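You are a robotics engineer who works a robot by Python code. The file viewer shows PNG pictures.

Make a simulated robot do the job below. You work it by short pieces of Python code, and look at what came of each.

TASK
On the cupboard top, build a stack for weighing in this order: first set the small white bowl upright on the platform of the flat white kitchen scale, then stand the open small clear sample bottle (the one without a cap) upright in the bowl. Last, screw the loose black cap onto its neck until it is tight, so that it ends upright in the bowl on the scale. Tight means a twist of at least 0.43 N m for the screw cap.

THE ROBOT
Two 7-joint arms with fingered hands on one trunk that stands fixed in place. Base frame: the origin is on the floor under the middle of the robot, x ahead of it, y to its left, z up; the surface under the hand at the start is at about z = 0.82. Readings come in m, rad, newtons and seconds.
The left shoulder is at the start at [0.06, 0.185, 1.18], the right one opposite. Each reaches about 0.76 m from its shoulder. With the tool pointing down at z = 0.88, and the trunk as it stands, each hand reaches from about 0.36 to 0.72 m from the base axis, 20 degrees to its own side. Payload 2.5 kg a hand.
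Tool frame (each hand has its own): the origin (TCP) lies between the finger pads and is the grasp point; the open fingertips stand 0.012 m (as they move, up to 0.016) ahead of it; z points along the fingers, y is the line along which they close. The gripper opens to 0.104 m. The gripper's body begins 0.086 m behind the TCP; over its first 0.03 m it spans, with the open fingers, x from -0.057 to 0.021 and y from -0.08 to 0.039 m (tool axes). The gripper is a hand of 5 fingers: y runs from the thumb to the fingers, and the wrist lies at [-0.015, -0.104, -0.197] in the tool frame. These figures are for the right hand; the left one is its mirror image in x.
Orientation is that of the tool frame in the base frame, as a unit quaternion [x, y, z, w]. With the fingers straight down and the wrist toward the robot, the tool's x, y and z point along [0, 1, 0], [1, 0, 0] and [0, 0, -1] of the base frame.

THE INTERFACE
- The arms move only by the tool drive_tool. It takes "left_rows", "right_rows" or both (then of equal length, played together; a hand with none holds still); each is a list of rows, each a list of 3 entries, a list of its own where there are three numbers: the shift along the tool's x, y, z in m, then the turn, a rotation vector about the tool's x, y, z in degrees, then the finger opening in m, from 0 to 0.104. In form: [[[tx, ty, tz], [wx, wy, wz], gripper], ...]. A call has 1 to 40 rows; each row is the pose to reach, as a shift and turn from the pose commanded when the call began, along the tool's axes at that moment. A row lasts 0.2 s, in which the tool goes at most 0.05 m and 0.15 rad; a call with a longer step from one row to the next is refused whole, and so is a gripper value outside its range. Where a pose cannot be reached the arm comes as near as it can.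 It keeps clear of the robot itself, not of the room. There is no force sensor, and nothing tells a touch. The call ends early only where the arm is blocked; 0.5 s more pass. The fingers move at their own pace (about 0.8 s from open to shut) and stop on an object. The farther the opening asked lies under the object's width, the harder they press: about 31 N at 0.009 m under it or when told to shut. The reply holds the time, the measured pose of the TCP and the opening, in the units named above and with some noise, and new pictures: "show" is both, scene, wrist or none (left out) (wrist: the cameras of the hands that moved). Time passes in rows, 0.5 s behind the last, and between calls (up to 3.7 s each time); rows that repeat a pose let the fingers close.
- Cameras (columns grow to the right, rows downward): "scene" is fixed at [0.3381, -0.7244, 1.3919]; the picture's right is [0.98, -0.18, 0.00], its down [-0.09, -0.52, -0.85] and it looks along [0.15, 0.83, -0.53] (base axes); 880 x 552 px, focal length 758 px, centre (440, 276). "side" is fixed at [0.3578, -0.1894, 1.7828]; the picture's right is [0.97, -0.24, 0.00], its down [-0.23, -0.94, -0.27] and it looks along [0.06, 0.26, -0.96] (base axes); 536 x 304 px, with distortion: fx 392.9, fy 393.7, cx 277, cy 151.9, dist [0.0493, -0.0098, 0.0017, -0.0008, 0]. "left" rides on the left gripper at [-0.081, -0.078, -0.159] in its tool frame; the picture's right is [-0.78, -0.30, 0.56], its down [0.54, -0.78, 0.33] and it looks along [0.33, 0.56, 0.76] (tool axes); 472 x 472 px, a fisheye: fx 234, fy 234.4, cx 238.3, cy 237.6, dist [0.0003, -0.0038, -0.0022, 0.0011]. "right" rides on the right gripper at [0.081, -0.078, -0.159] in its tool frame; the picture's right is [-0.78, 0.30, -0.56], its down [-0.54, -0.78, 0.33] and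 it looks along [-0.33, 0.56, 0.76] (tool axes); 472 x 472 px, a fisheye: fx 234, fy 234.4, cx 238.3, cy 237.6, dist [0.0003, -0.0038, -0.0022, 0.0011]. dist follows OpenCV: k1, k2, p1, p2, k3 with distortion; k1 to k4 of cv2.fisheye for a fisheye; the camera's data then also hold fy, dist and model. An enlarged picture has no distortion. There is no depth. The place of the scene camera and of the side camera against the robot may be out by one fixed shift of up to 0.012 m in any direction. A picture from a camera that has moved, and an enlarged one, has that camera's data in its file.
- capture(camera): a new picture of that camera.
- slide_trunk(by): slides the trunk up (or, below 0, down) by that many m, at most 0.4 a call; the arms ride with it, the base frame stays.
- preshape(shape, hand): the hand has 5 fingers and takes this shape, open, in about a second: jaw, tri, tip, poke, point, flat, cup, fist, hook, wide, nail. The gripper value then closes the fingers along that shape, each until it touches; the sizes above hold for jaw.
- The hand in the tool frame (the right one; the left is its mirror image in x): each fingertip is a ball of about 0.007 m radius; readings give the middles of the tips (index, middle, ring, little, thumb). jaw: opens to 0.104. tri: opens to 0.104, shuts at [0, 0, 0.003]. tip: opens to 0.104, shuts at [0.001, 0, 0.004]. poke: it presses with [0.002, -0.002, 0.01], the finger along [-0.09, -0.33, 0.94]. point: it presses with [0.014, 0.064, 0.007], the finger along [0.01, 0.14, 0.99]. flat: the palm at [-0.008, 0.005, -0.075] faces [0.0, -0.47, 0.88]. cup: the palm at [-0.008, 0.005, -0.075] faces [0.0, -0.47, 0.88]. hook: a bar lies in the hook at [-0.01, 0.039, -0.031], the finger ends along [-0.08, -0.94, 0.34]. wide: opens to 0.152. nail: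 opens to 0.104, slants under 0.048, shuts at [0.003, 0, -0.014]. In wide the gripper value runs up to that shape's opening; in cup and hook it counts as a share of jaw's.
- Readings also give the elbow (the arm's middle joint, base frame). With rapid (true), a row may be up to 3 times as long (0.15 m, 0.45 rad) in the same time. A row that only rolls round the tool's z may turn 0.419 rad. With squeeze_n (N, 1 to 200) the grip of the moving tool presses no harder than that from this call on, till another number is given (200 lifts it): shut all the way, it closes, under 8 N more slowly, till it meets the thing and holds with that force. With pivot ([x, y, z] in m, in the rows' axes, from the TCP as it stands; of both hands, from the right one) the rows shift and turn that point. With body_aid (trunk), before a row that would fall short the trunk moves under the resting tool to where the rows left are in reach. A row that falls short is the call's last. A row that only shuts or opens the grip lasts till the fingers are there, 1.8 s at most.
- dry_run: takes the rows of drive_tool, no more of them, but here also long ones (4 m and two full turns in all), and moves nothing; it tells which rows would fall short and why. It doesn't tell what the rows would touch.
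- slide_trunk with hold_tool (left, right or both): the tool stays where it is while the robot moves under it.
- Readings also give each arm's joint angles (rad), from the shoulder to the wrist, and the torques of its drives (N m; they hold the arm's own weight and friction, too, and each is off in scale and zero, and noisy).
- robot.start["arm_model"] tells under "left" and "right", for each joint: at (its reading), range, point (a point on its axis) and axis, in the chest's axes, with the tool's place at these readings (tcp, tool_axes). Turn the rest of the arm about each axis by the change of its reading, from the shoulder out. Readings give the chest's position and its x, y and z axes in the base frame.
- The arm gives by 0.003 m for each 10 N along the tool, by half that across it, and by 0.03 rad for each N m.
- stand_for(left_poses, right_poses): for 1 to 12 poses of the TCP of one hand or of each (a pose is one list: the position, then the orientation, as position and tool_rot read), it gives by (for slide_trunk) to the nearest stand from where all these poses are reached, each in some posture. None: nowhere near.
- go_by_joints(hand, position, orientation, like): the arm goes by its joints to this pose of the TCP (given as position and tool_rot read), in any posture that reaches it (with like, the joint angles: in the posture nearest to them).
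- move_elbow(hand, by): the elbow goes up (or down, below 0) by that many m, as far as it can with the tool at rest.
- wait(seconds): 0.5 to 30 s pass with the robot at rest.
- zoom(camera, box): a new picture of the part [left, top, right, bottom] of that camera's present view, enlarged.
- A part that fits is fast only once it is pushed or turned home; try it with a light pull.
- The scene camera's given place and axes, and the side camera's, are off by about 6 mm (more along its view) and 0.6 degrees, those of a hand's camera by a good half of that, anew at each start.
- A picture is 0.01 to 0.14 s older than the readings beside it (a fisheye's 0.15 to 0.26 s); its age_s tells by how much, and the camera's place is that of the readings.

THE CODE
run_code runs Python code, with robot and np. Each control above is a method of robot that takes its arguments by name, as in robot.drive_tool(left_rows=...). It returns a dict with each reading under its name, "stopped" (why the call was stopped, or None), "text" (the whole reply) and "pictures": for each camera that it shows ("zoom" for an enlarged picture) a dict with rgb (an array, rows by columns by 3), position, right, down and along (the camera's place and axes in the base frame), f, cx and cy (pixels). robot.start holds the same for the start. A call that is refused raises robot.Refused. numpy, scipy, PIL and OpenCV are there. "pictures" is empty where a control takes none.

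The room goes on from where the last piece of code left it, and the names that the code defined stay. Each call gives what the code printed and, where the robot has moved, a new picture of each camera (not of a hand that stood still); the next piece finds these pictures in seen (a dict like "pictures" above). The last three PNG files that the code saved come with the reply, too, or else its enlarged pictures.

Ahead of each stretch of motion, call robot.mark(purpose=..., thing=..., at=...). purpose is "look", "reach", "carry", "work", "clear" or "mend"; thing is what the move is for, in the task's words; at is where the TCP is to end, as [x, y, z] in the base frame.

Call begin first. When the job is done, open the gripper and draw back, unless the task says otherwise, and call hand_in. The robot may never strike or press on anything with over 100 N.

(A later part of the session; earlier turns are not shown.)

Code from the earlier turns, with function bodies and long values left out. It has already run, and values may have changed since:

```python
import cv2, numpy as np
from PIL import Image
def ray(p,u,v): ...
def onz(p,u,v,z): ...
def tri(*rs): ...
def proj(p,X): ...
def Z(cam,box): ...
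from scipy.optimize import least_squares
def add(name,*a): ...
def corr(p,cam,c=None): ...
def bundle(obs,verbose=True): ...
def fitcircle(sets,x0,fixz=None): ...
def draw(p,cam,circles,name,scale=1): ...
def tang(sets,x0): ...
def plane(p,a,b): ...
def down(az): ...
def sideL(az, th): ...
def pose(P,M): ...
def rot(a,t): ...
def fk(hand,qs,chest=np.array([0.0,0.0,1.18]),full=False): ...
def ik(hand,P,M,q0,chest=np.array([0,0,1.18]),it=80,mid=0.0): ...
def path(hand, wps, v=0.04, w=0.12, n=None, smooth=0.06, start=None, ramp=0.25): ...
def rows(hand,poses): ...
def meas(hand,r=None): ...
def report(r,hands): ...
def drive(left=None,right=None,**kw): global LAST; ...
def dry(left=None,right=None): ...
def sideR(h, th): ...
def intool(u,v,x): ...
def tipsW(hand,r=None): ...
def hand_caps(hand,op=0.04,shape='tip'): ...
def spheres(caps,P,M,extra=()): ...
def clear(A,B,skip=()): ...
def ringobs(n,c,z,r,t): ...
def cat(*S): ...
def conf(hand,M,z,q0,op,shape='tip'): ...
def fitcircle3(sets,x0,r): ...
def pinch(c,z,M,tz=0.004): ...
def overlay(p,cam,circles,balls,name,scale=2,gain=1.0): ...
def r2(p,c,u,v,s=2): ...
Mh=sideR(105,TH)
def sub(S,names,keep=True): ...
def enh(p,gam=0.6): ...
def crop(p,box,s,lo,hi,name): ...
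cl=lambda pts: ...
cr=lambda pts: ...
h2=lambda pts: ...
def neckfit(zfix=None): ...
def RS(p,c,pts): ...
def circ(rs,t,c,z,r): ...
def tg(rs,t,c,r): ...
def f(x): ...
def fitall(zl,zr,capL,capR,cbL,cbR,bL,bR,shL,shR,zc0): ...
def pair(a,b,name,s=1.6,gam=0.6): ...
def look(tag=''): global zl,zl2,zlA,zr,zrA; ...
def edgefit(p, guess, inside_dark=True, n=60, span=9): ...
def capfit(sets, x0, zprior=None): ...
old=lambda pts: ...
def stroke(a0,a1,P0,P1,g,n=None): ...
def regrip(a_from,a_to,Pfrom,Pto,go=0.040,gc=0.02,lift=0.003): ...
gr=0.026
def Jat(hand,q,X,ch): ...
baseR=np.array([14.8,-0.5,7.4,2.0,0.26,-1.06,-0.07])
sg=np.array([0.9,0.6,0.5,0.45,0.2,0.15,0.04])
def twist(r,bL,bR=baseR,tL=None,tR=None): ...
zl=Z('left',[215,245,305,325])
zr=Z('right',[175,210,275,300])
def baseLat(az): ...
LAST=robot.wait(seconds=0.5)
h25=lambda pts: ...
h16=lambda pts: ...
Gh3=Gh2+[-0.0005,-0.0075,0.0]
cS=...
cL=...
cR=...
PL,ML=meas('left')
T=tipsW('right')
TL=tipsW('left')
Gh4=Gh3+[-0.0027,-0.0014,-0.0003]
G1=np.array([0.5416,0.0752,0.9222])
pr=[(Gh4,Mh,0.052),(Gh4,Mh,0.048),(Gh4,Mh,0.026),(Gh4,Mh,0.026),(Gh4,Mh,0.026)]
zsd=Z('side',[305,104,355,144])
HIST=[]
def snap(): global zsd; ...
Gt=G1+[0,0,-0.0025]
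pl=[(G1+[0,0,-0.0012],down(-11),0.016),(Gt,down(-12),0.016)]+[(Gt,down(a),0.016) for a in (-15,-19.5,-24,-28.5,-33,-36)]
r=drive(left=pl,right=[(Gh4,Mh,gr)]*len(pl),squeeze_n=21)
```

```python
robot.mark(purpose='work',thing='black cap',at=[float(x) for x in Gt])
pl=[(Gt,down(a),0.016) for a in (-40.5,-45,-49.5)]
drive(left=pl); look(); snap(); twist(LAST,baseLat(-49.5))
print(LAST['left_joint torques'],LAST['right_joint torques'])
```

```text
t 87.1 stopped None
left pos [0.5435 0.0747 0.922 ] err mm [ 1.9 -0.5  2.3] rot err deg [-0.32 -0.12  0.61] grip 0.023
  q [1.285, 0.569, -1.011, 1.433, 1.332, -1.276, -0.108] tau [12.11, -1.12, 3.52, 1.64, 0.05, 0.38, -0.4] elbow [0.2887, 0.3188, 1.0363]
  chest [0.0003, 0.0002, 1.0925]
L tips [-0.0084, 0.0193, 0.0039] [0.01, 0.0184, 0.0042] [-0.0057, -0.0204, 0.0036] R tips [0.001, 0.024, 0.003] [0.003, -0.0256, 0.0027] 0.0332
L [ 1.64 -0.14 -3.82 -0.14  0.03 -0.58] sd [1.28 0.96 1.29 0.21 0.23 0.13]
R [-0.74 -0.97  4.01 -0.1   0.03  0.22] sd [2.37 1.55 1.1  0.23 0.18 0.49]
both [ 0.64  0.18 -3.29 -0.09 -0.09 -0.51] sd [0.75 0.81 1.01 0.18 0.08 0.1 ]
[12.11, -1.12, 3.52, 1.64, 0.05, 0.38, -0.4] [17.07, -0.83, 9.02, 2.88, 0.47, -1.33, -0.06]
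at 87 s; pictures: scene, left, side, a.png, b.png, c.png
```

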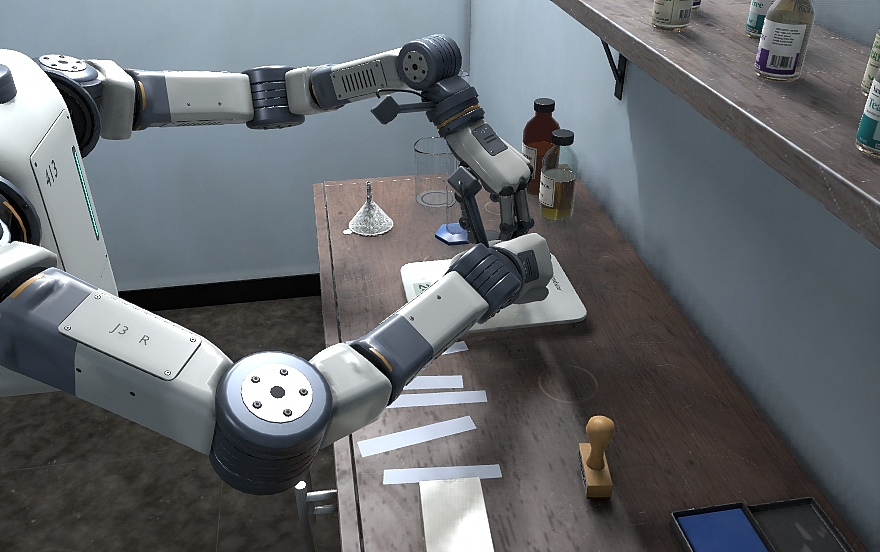

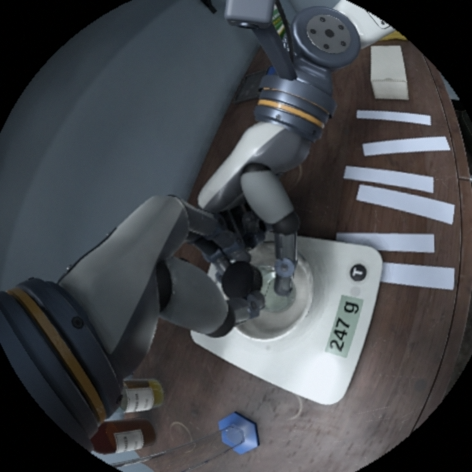

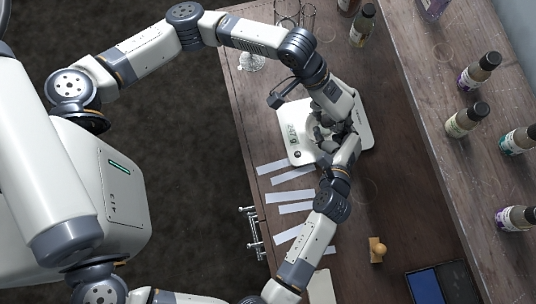

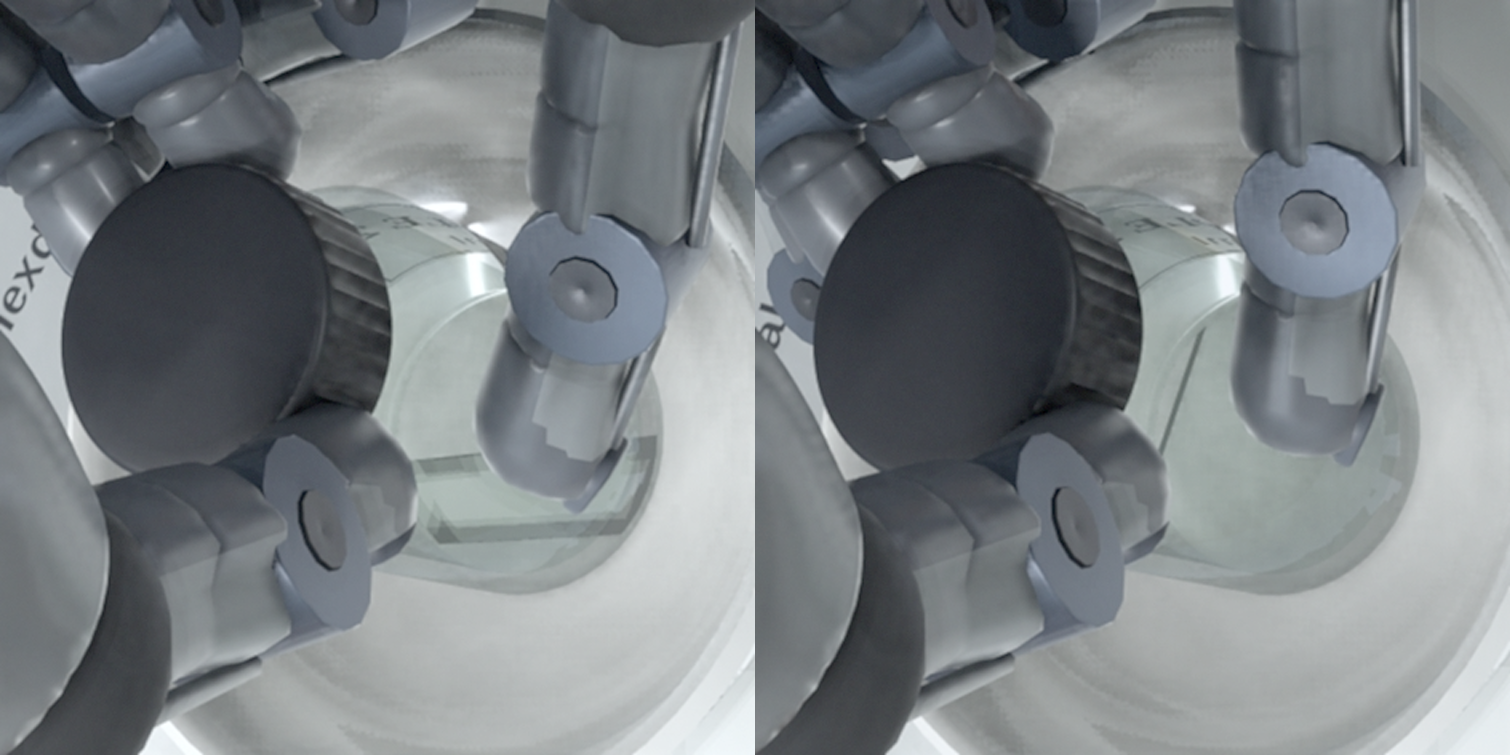

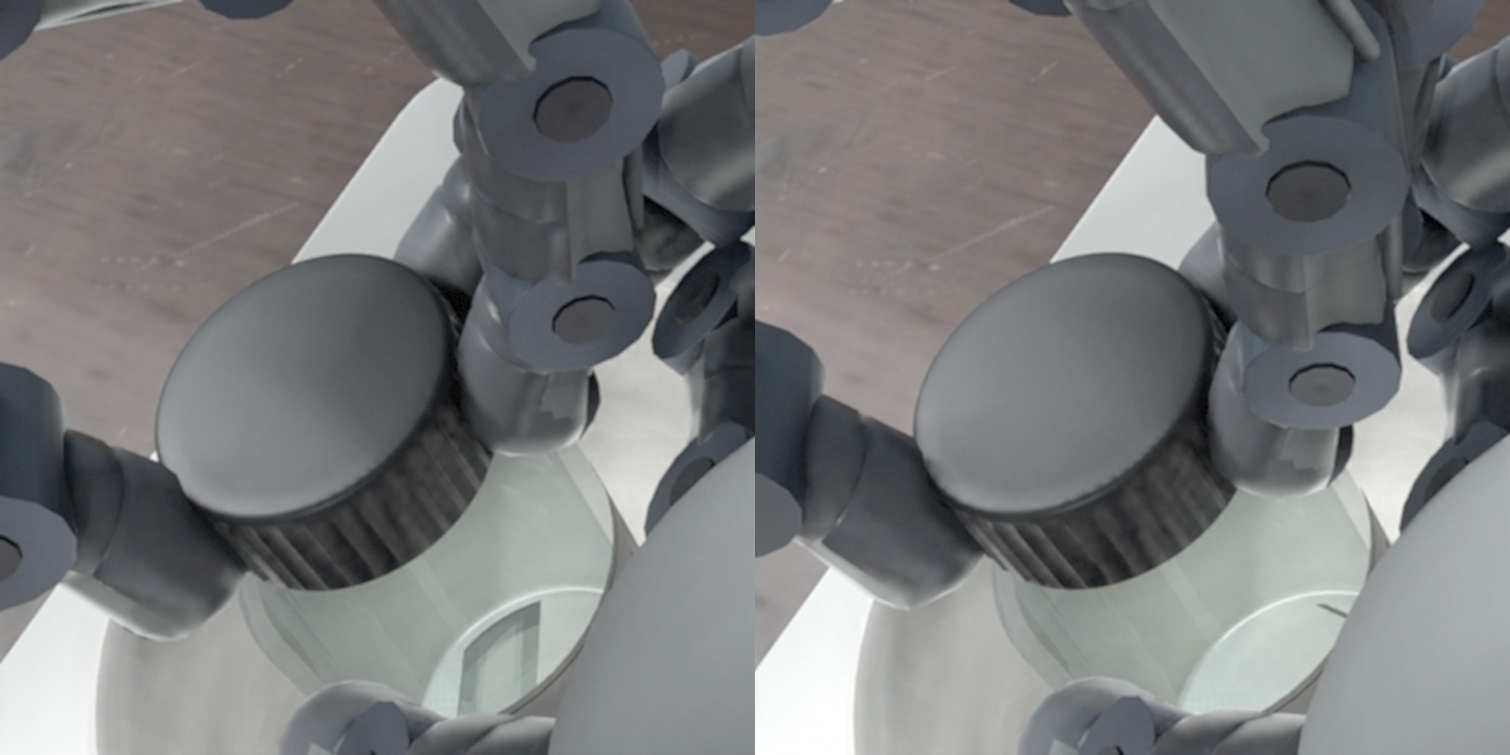

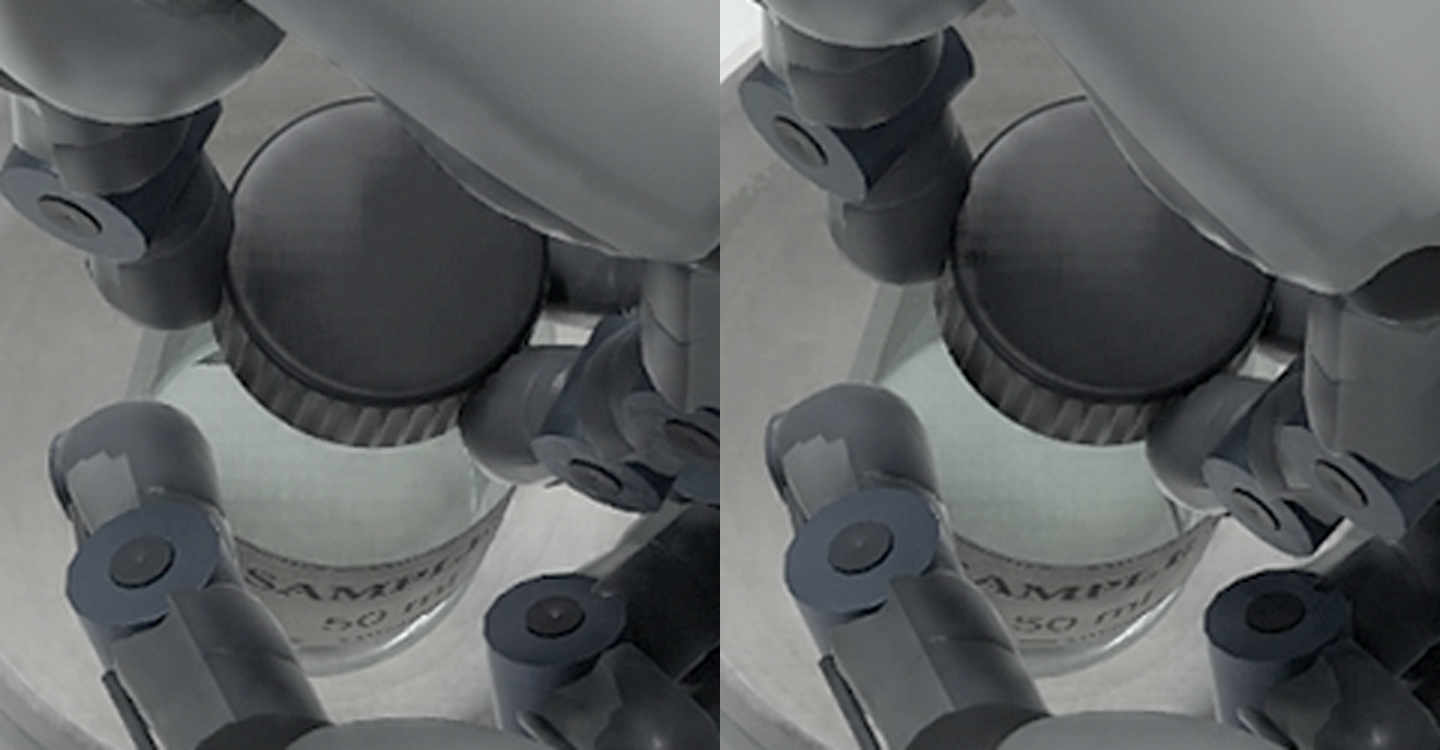

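```python
r=robot.capture(camera='side')
print([k for k in r.keys()])
print(r['text'][:1500])
```

```text
['stopped', 'text', 'taken', 'pictures']
taken
at 87 s; pictures: none, as the robot has not moved
```

```python
pl=[(Gt,down(a),0.016) for a in (-53,-56.5,-60)]
drive(left=pl); r1=LAST
twist(LAST,baseLat(-60))
r2=robot.wait(seconds=0.5); LAST=r2
print(r2['left_joint torques'],r2['right_joint torques'])
tL=(np.array(r1['left_joint torques'])+np.array(r2['left_joint torques']))/2;tR=(np.array(r1['right_joint torques'])+np.array(r2['right_joint torques']))/2
twist(r2,baseLat(-60),tL=tL,tR=tR)
look(); snap()
```

```text
t 88.2 stopped None
left pos [0.5433 0.0743 0.9216] err mm [ 1.7 -0.9  1.9] rot err deg [-0.32 -0.56  0.96] grip 0.0229
  q [1.29, 0.539, -0.986, 1.335, 1.44, -1.307, -0.361] tau [12.92, -1.24, 3.48, 1.74, 0.37, -0.01, -0.38] elbow [0.2926, 0.3105, 1.0346]
  chest [0.0003, 0.0002, 1.0925]
L [ 0.01  0.54 -2.81 -0.13  0.08 -0.61] sd [1.26 0.95 1.28 0.21 0.23 0.13]
R [ 2.07 -0.71  2.61 -0.    0.09  0.72] sd [2.37 1.55 1.11 0.23 0.18 0.49]
both [-0.61  0.76 -2.48 -0.12 -0.   -0.58] sd [0.72 0.81 1.01 0.18 0.08 0.09]
[12.48, -0.87, 3.44, 2.35, 0.5, 0.07, -0.37] [15.87, -0.15, 8.56, 2.34, 0.31, -1.4, -0.14]
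L [-0.3   0.43 -2.77 -0.16  0.03 -0.61] sd [1.26 0.95 1.28 0.21 0.23 0.13]
R [ 1.09 -1.    2.53 -0.01  0.    0.45] sd [2.37 1.55 1.11 0.23 0.18 0.49]
both [-0.8   0.7  -2.36 -0.14 -0.01 -0.58] sd [0.72 0.81 1.01 0.18 0.08 0.09]
L tips [-0.0104, 0.0192, 0.0035] [0.0085, 0.0182, 0.0048] [-0.0005, -0.0199, 0.0023] R tips [0.001, 0.024, 0.003] [0.0028, -0.027, 0.0029] 0.0331
at 89 s; pictures: scene, left, side, a.png, b.png, c.png
```

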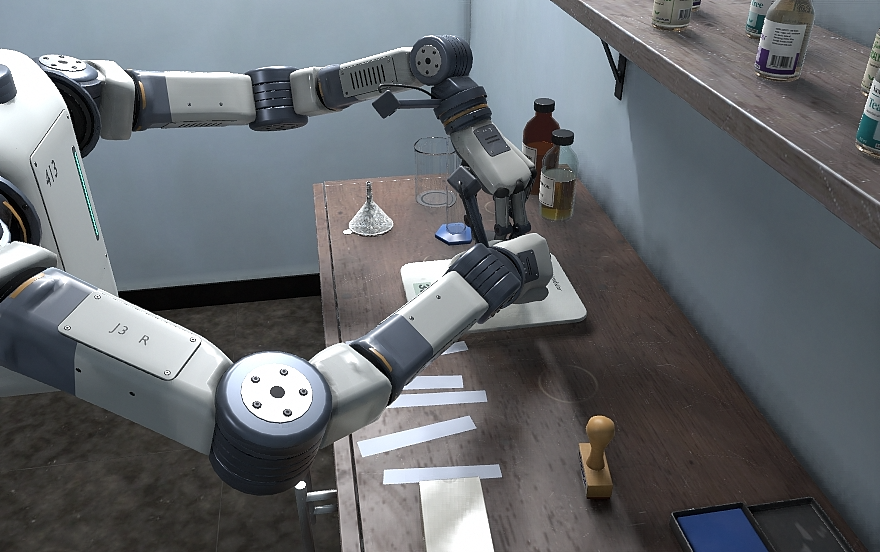

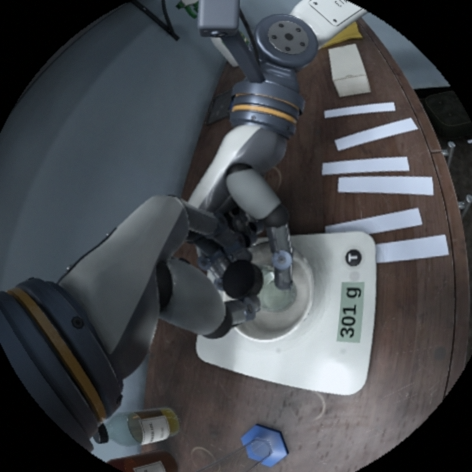

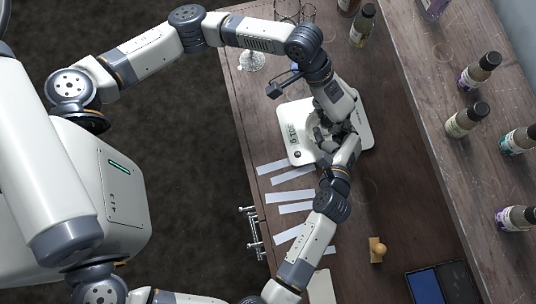

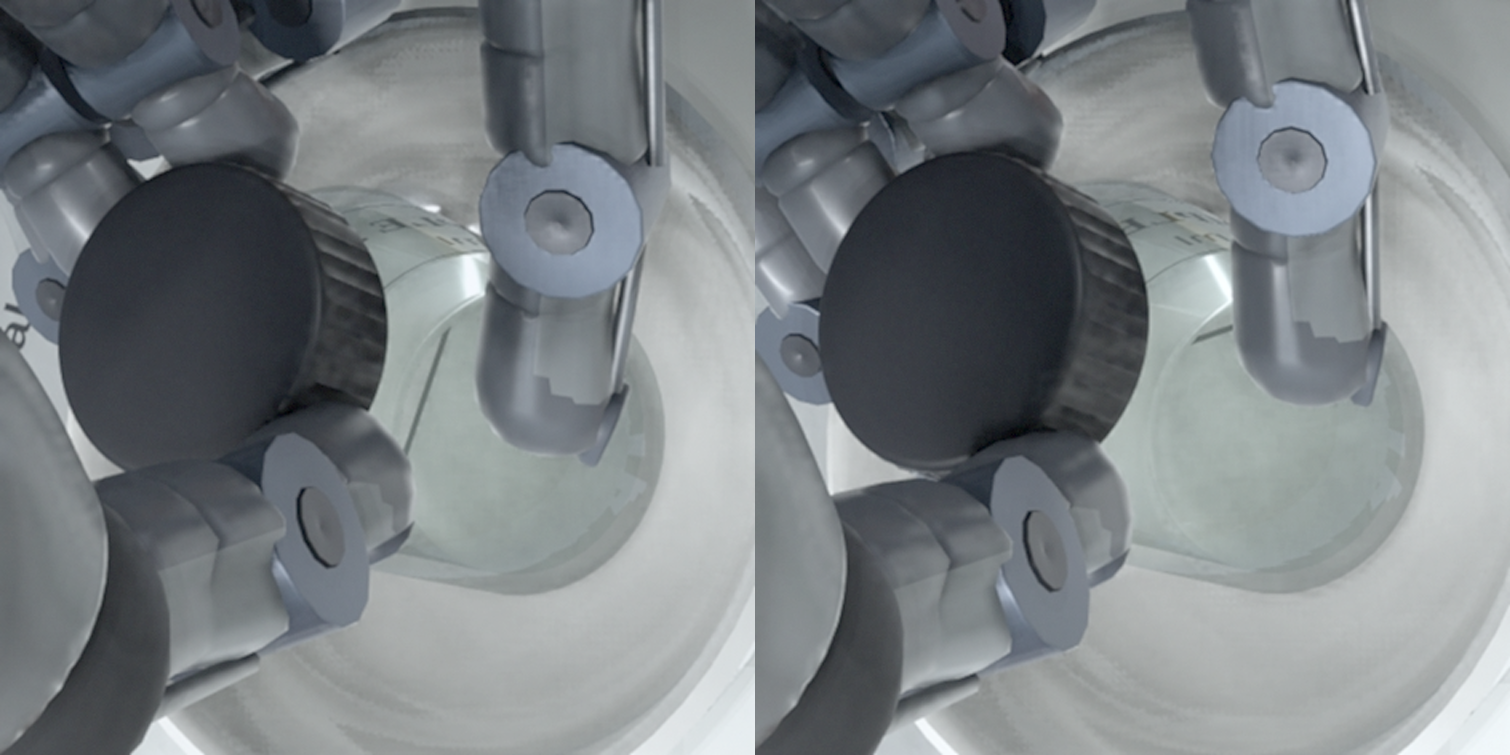

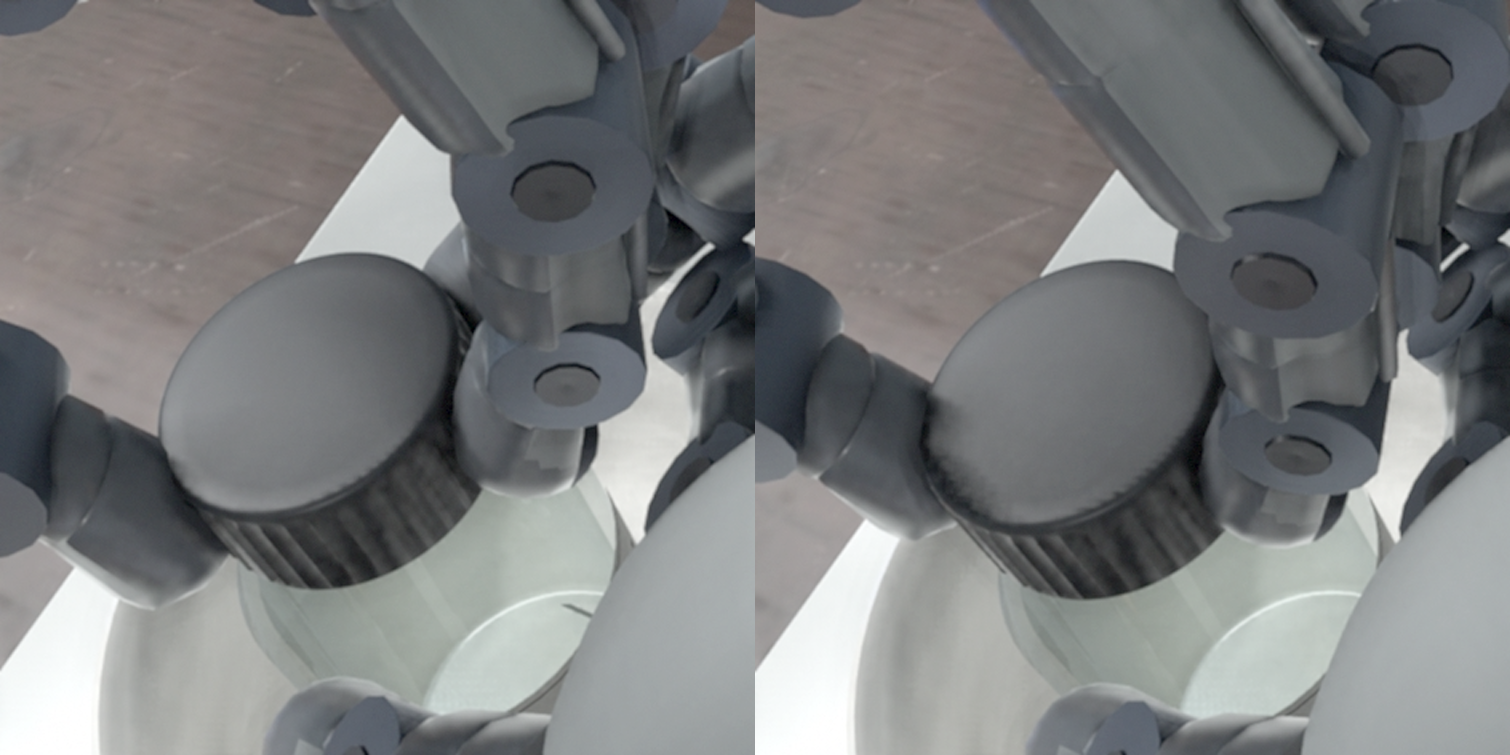

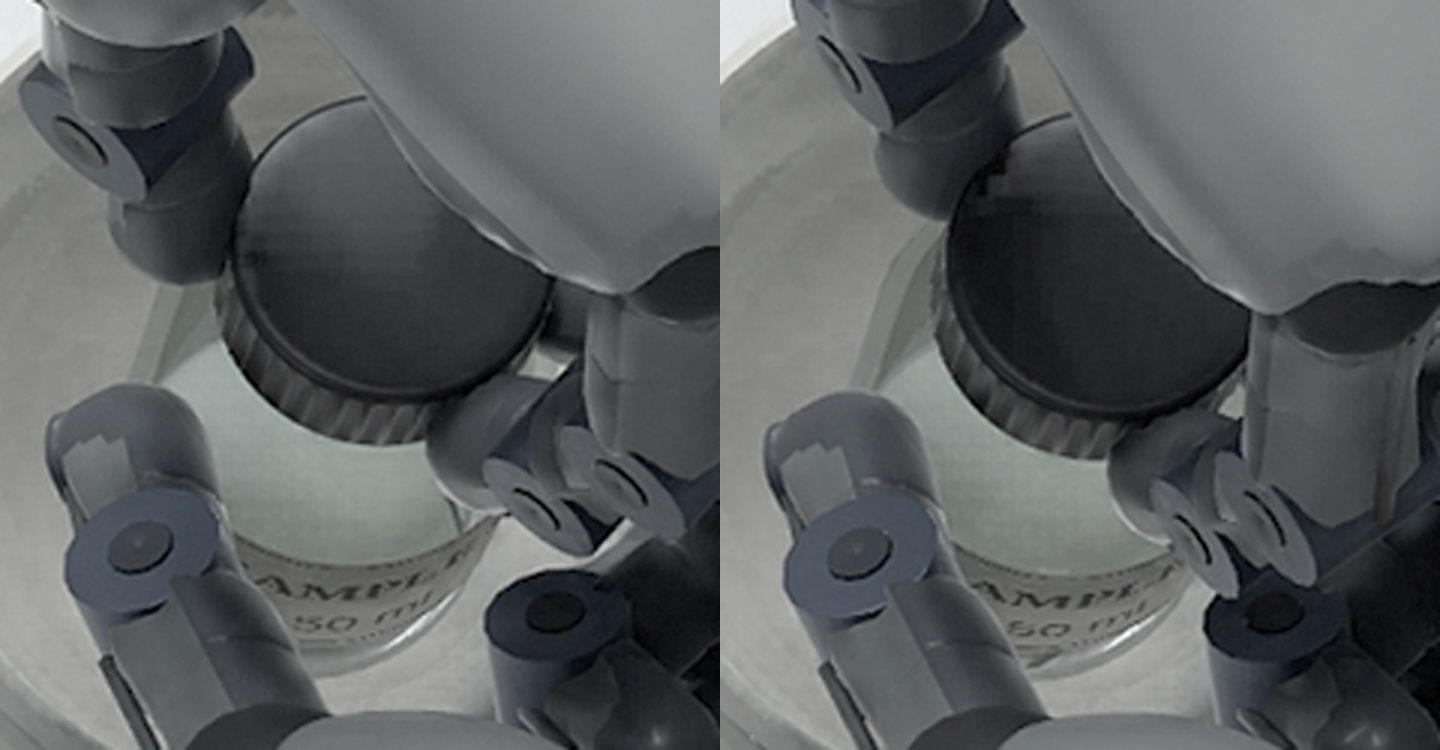

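```python
ch=np.array(LAST['chest position']);X=np.array([0.542,0.0758,0.917])
JL=Jat('left',LAST['left_joint angles'],X,ch);JR=Jat('right',LAST['right_joint angles'],X,ch)
np.set_printoptions(suppress=True,linewidth=150)
print(JL.T.round(3));print(JR.T.round(3));print(sg,baseR)
for h in HIST:
    r=h['r'];P,M=meas('left',r);az=np.degrees(np.arctan2(M[1,1],M[0,1]))
    print(h['t'],round(az,1),r['left_joint torques'],r['right_joint torques'],r['left_fingertips'][4],r['left_gripper_width'])
```

```text
[[ 0.176  0.     0.482  0.    -1.     0.   ]
 [ 0.105  0.511 -0.03   0.277  0.     0.961]
 [ 0.116 -0.03   0.337 -0.825 -0.513  0.238]
 [-0.149 -0.213  0.108  0.041 -0.474 -0.88 ]
 [-0.15  -0.165  0.048 -0.741  0.576 -0.345]
 [ 0.167 -0.125  0.094 -0.659 -0.722  0.21 ]
 [-0.028 -0.031  0.009 -0.317  0.52   0.793]]
[[ 0.176  0.     0.482  0.    -1.     0.   ]
 [ 0.239 -0.512 -0.104 -0.398  0.    -0.918]
 [ 0.173 -0.027  0.435  0.813 -0.465 -0.352]
 [-0.324  0.256  0.159  0.263 -0.247  0.933]
 [-0.05   0.05   0.099  0.702  0.712 -0.009]
 [-0.147 -0.014 -0.152 -0.601  0.6    0.528]
 [ 0.028  0.006  0.037  0.417  0.799 -0.434]]
[0.9  0.6  0.5  0.45 0.2  0.15 0.04] [14.8  -0.5   7.4   2.    0.26 -1.06 -0.07]
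83.8 -11.3 [13.13, -0.66, 4.37, 1.74, -0.37, 0.33, 0.05] [15.27, -0.38, 8.11, 1.51, 0.23, -1.46, -0.04] [-0.0002, -0.0217, 0.0027] 0.0249
86.0 -35.2 [11.25, -0.71, 3.24, 1.97, 0.19, 0.31, -0.13] [16.77, -1.11, 9.26, 3.15, 0.47, -1.78, -0.02] [-0.0057, -0.0204, 0.0036] 0.023
87.1 -48.9 [12.11, -1.12, 3.52, 1.64, 0.05, 0.38, -0.4] [17.07, -0.83, 9.02, 2.88, 0.47, -1.33, -0.06] [-0.0057, -0.0204, 0.0036] 0.023
88.7 -59.1 [12.48, -0.87, 3.44, 2.35, 0.5, 0.07, -0.37] [15.87, -0.15, 8.56, 2.34, 0.31, -1.4, -0.14] [-0.0005, -0.0199, 0.0023] 0.0224
at 89 s; pictures: none, as the robot has not moved
```

```python
z1=Z('scene',[450,170,590,300]);z2=Z('right',[150,90,390,330]);z3=Z('left',[150,170,330,350])
Image.fromarray(enh(z1,0.7)['rgb']).save('a.png');Image.fromarray(enh(z2,0.7)['rgb']).save('b.png');Image.fromarray(enh(z3,0.7)['rgb']).save('c.png')
print(tipsW('left').round(4) if hasattr(tipsW('left'),'round') else tipsW('left'));print(tipsW('right'))
```

```text
[[0.5446 0.0526 0.9181]
 [0.5603 0.0631 0.9169]
 [0.5623 0.0911 0.9879]
 [0.5726 0.0979 0.9926]
 [0.533  0.0912 0.919 ]]
[[ 0.56610144  0.08008675  0.8925569 ]
 [ 0.55389959  0.01878171  0.91869627]
 [ 0.555295    0.00349165  0.90768869]
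 [ 0.55850188 -0.00712508  0.90129721]
 [ 0.51645966  0.06837376  0.89421505]]
at 89 s; pictures: a.png, b.png, c.png
```

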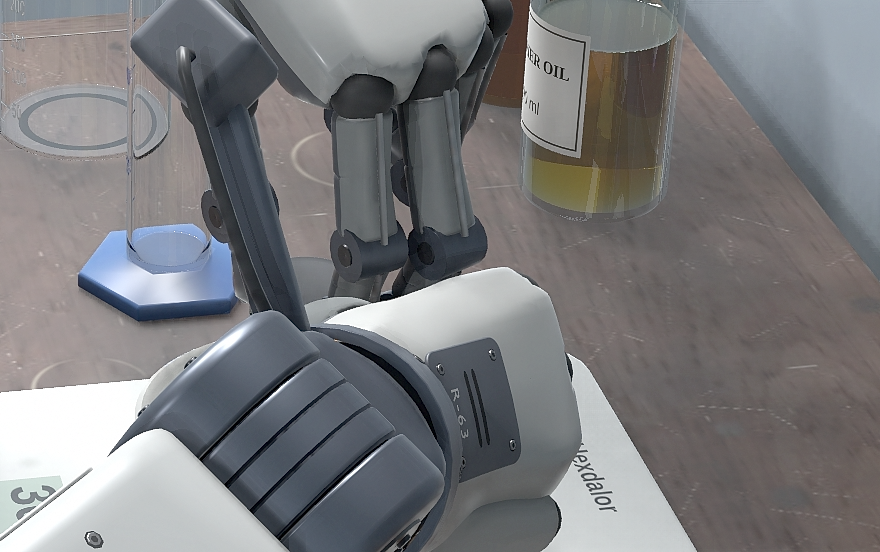

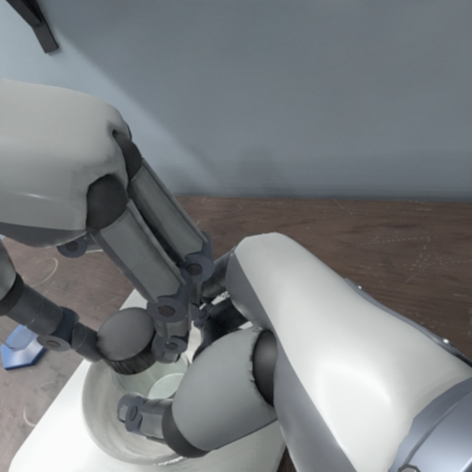

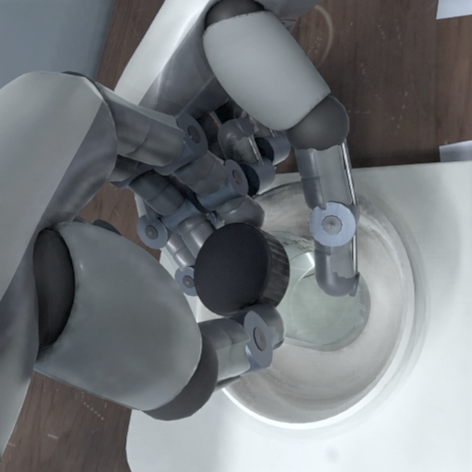

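```python
z4=Z('right',[225,195,315,285]);z5=Z('left',[185,205,275,295]);z6=Z('side',[315,100,375,160])
for z,n in((z4,'a.png'),(z5,'b.png'),(z6,'c.png')):
    im=enh(z,0.65)['rgb'];print(im.shape);Image.fromarray(cv2.resize(im,None,fx=2,fy=2,interpolation=cv2.INTER_CUBIC)).save(n)
```

```text
(472, 472, 3)
(472, 472, 3)
(306, 536, 3)
at 89 s; pictures: a.png, b.png, c.png
```

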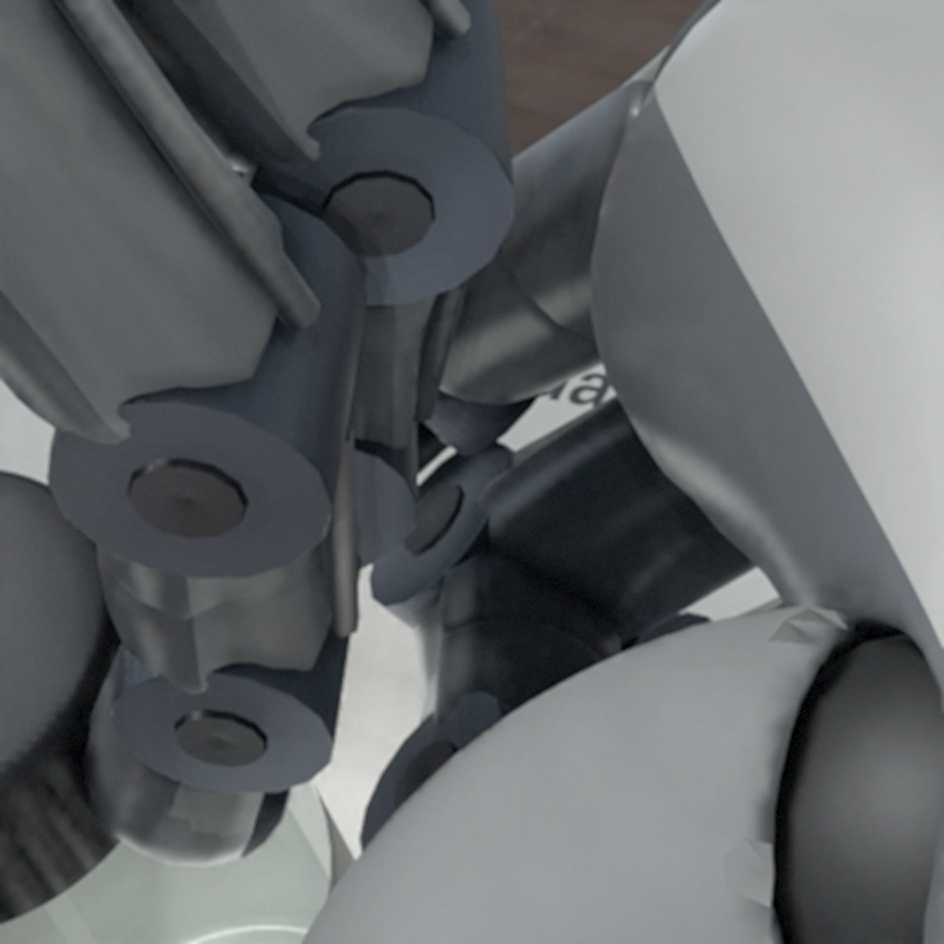

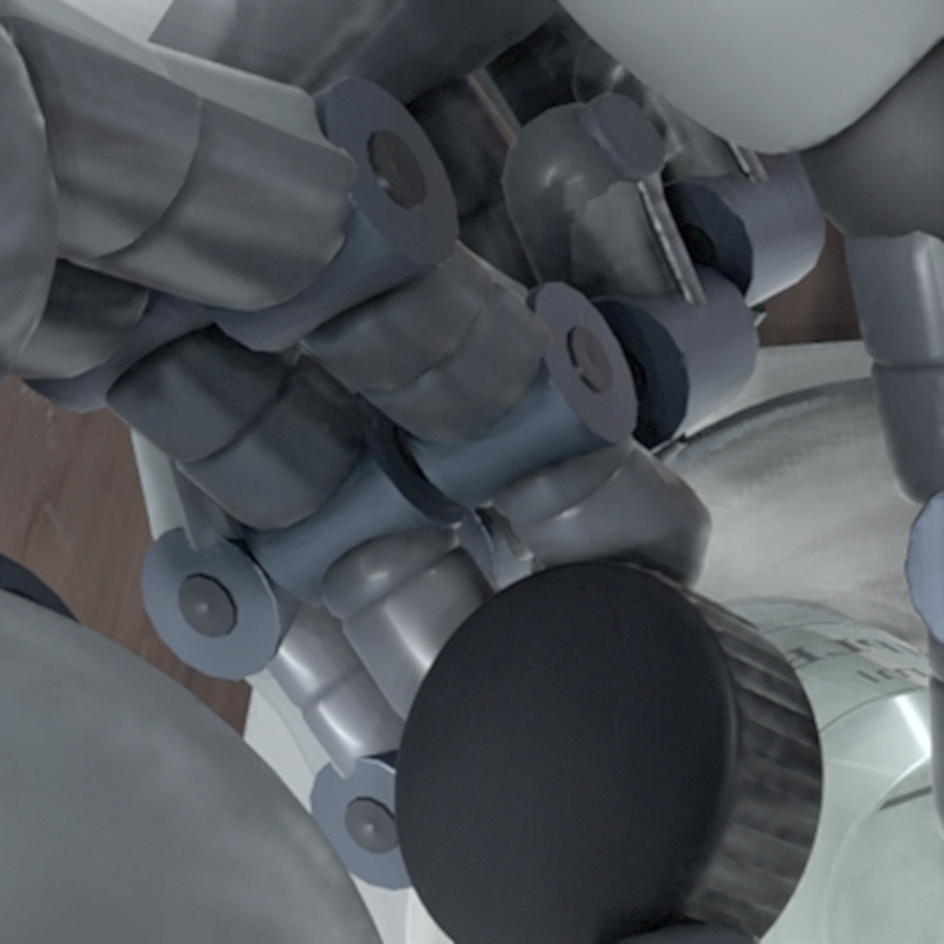

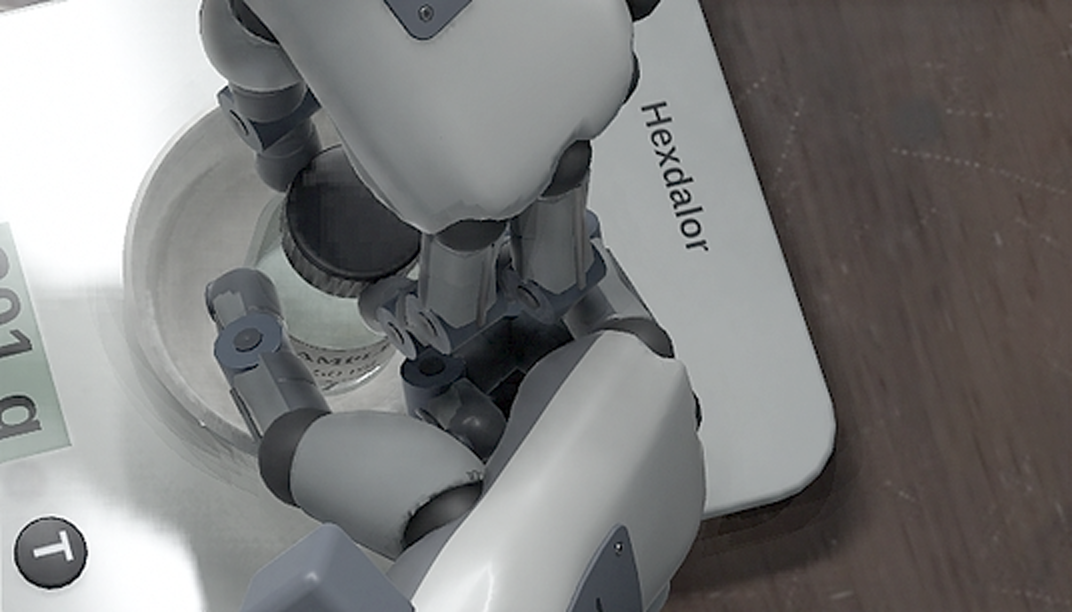

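```python
h=lambda z,u,v:ray(z,u/2,v/2)
Lm_pip,e=tri(h(z4,378,213),h(z6,528,296));print('L mid PIP face',Lm_pip,e)
Li_pip,e=tri(h(z4,187,497),h(z5,397,168),h(z6,428,330));print('L idx PIP face',Li_pip,e)
Li_dip,e=tri(h(z4,221,738),h(z5,590,358),h(z6,395,335));print('L idx DIP face',Li_dip,e)
PR,MR=meas('right');PL,ML=meas('left')
def onplane(r,P,n):
    o,d=r;return o+d*((P-o)@n)/(d@n)
Ri_pip=onplane(h(z5,207,605),PR+0.011*MR[:,0],MR[:,0])-0.008*MR[:,0]
Ri_dip=onplane(h(z5,372,824),PR+0.009*MR[:,0],MR[:,0])-0.007*MR[:,0]
print('R idx pip',Ri_pip,MR.T@(Ri_pip-PR),'dip',Ri_dip,MR.T@(Ri_dip-PR))
Ri_mcp=PR+MR@np.array([0.008,0.03,-0.088])
Lm_pip_c=Lm_pip+0.008*ML[:,0];Lm_dip_c=Li_dip+0.026*ML[:,0];Lm_tip=tipsW('left')[1]
def sd(a,b,c,d):
    t=np.linspace(0,1,40)[:,None];A=a+(b-a)*t;B=c+(d-c)*t;return np.linalg.norm(A[:,None]-B[None],axis=2).min()
for n1,s1 in(('Lm mid',(Lm_pip_c,Lm_dip_c)),('Lm dist',(Lm_dip_c,Lm_tip))):
    for n2,s2 in(('Ri prox',(Ri_mcp,Ri_pip)),('Ri mid',(Ri_pip,Ri_dip)),('Ri dist',(Ri_dip,tipsW('right')[0]))):
        print(n1,n2,round(sd(*s1,*s2),4))
print(Lm_pip_c,Lm_dip_c,MR.T@(Lm_pip_c-PR),MR.T@(Lm_dip_c-PR))
```

```text
L mid PIP face [0.57455568 0.04820192 0.94497415] [0.0031371614397705757, 0.0031371614397705193]
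L idx PIP face [0.54418647 0.0391215  0.95779902] [0.002606262596962575, 0.0037387042861369026, 0.005594440513444171]
L idx DIP face [0.54219486 0.04589966 0.93347001] [0.003116324009520504, 0.004024950836940029, 0.006317496425353777]
R idx pip [0.59004056 0.05605421 0.91391412] [ 0.003       0.04122917 -0.03313767] dip [0.57800438 0.07376217 0.8996323 ] [ 0.002       0.03396114 -0.0084681 ]
Lm mid Ri prox 0.024
Lm mid Ri mid 0.0306
Lm mid Ri dist 0.0393
Lm dist Ri prox 0.0302
Lm dist Ri mid 0.0255
Lm dist Ri dist 0.0269
[0.58142343 0.05230462 0.94501882] [0.56451503 0.05923342 0.93361518] [ 0.02823235  0.03189535 -0.05135923] [ 0.02459063  0.01724069 -0.03599942]
at 89 s; pictures: none, as the robot has not moved
```

```python
ims=[cv2.resize(enh(x['zr'],0.55)['rgb'][130:400,70:340],None,fx=2.6,fy=2.6,interpolation=cv2.INTER_CUBIC) for x in HIST]
Image.fromarray(np.concatenate([np.concatenate(ims[:2],1),np.concatenate(ims[2:],1)],0)).save('a.png')
print(HIST[0]['zr']['rgb'].shape)
```

```text
(472, 472, 3)
at 89 s; pictures: a.png
```

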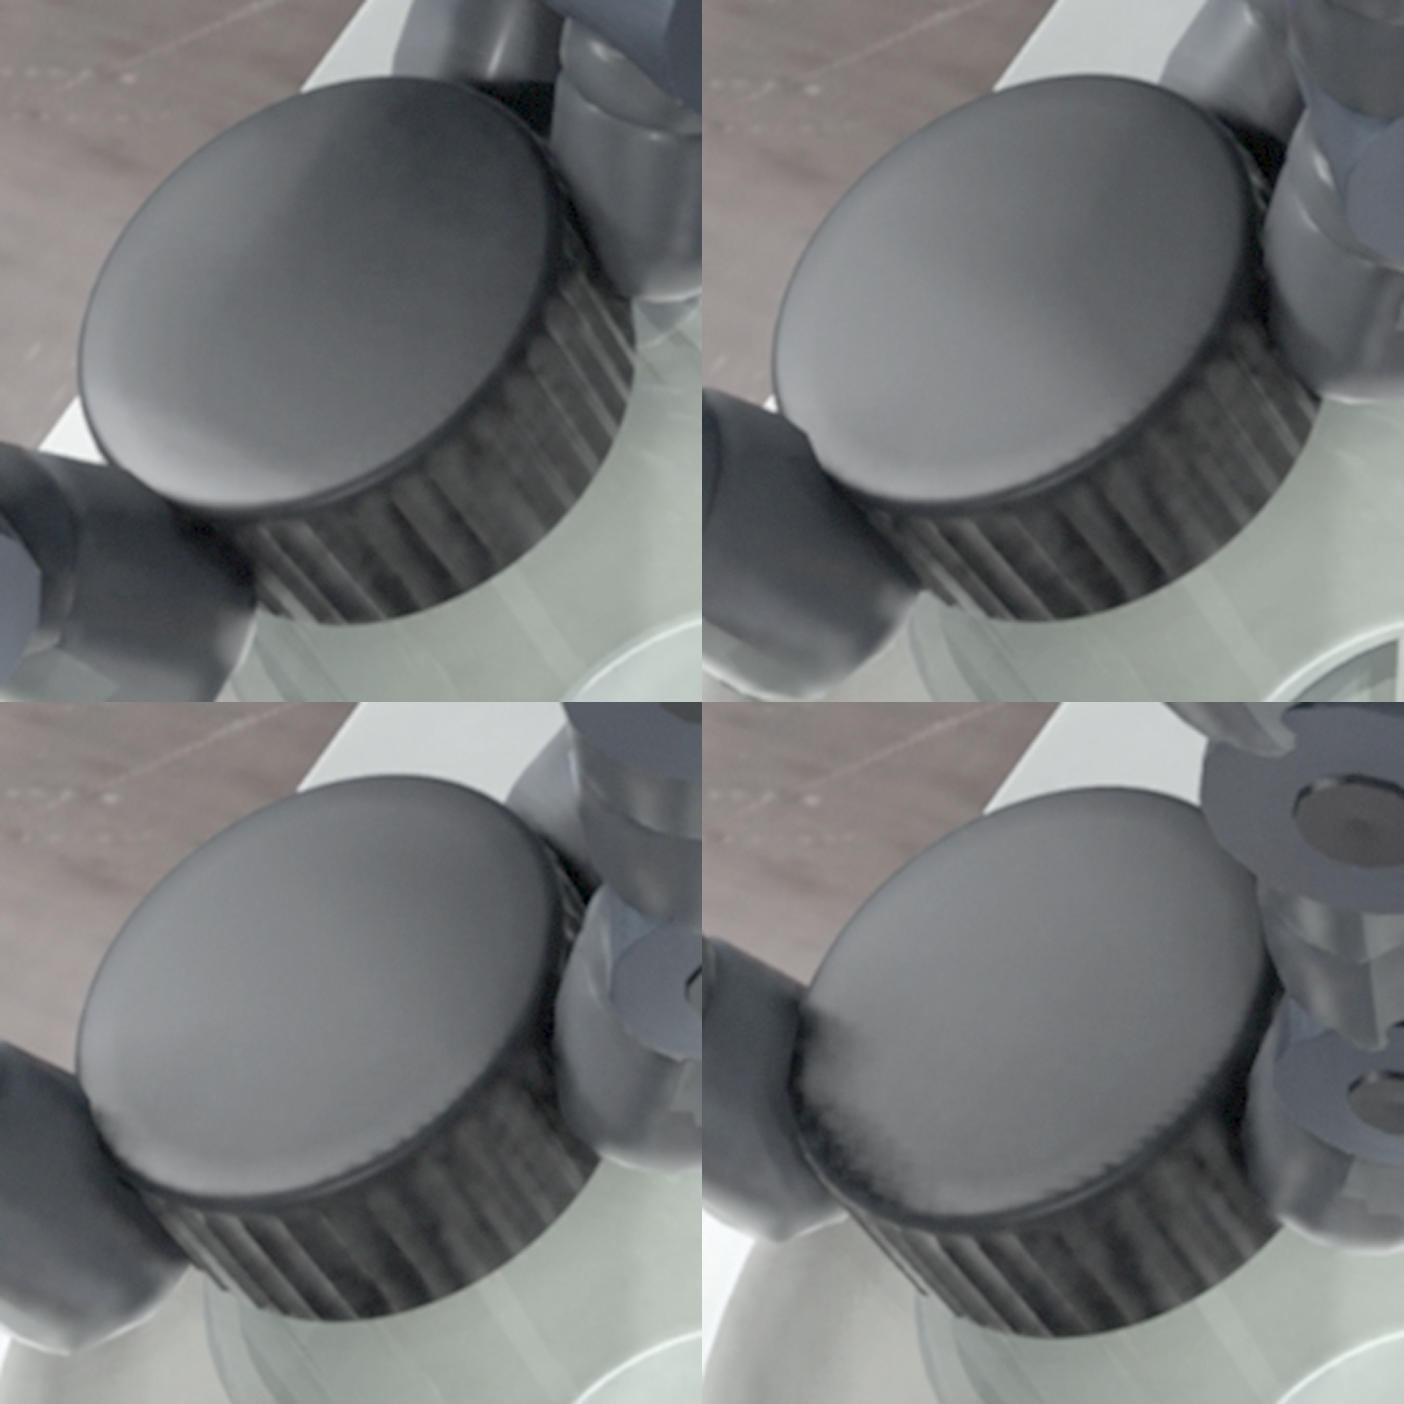

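```python
from scipy.ndimage import map_coordinates, gaussian_filter
def topx(pts,ox,oy): return [((u-ox+.5)/2.6-.5+70,(v-oy+.5)/2.6-.5+130) for u,v in pts]
bot=[topx([(280,618),(340,625),(420,613),(500,573),(560,520),(605,455),(630,390)],0,0),
     topx([(980,615),(1040,622),(1120,608),(1200,568),(1260,513),(1300,452),(1318,410)],702,0),
     topx([(270,1310),(340,1322),(420,1308),(500,1268),(560,1212),(595,1163)],0,702),
     topx([(980,1322),(1060,1337),(1140,1323),(1220,1282),(1275,1230)],702,702)]
U=[]
ang=np.radians(np.arange(-190,-80,0.25));zz=np.arange(0.0005,0.0105,0.0001)
for x,b in zip(HIST,bot):
    p=x['zr'];q=corr(p,'right')
    rs=[ray(q,u,v) for u,v in b]
    def f(c):
        return [np.hypot(*((o+d*(0.912-o[2])/d[2])[:2]-c))-0.0165 for o,d in rs]
    c=least_squares(f,[0.542,0.076],x_scale=0.001).x;print(c,np.round(f(c),4))
    A,Zz=np.meshgrid(ang,zz[::-1]);X3=np.stack([c[0]+0.0165*np.cos(A),c[1]+0.0165*np.sin(A),0.912+Zz],-1).reshape(-1,3)
    uv=np.array(proj(q,X3));g=p['rgb'].astype(float).mean(2)
    U.append(map_coordinates(g,[uv[:,1],uv[:,0]],order=3).reshape(A.shape))
out=np.concatenate([np.clip((u/gaussian_filter(u,30)-0.55)*280,0,255) for u in U],0).astype(np.uint8)
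Image.fromarray(cv2.resize(out,None,fx=3,fy=3,interpolation=cv2.INTER_CUBIC)).save('a.png')
def hp(u):
    l=np.log(np.clip(u,3,None));l=l-l.mean(0,keepdims=True);l=gaussian_filter(l,2)-gaussian_filter(l,(40,20));return l[8:-12]
for i in range(3):
    a,b=hp(U[i]),hp(U[i+1]);res=[]
    for s in range(-20,130):
        i0,i1=170,340
        aa=a[:,i0:i1];bb=b[:,i0-s:i1-s];res.append(np.corrcoef(aa.ravel(),bb.ravel())[0,1])
    res=np.array(res);k=[j for j in range(1,len(res)-1) if res[j]>res[j-1] and res[j]>res[j+1]]
    print(i,[((j-20)*0.25,round(res[j],2)) for j in sorted(k,key=lambda j:-res[j])[:4]])
```

```text
[0.54247317 0.07595508] [ 0.     -0.0001  0.0001  0.     -0.     -0.0001  0.    ]
[0.54268481 0.0769687 ] [-0.0001 -0.0001  0.      0.0001  0.     -0.0001 -0.    ]
[0.54457128 0.07557404] [-0.0001  0.      0.0001  0.0001 -0.0001 -0.0001]
[0.54409284 0.07386603] [-0.0001  0.      0.0001  0.0001 -0.0002]
0 [(6.5, np.float64(0.51)), (-2.5, np.float64(0.37)), (25.25, np.float64(0.26)), (15.5, np.float64(0.02))]
1 [(8.0, np.float64(0.55)), (-1.25, np.float64(0.38)), (17.75, np.float64(0.31)), (25.5, np.float64(0.04))]
2 [(6.25, np.float64(0.7)), (-3.0, np.float64(0.57)), (16.0, np.float64(0.32)), (26.0, np.float64(0.2))]
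at 89 s; pictures: a.png
```

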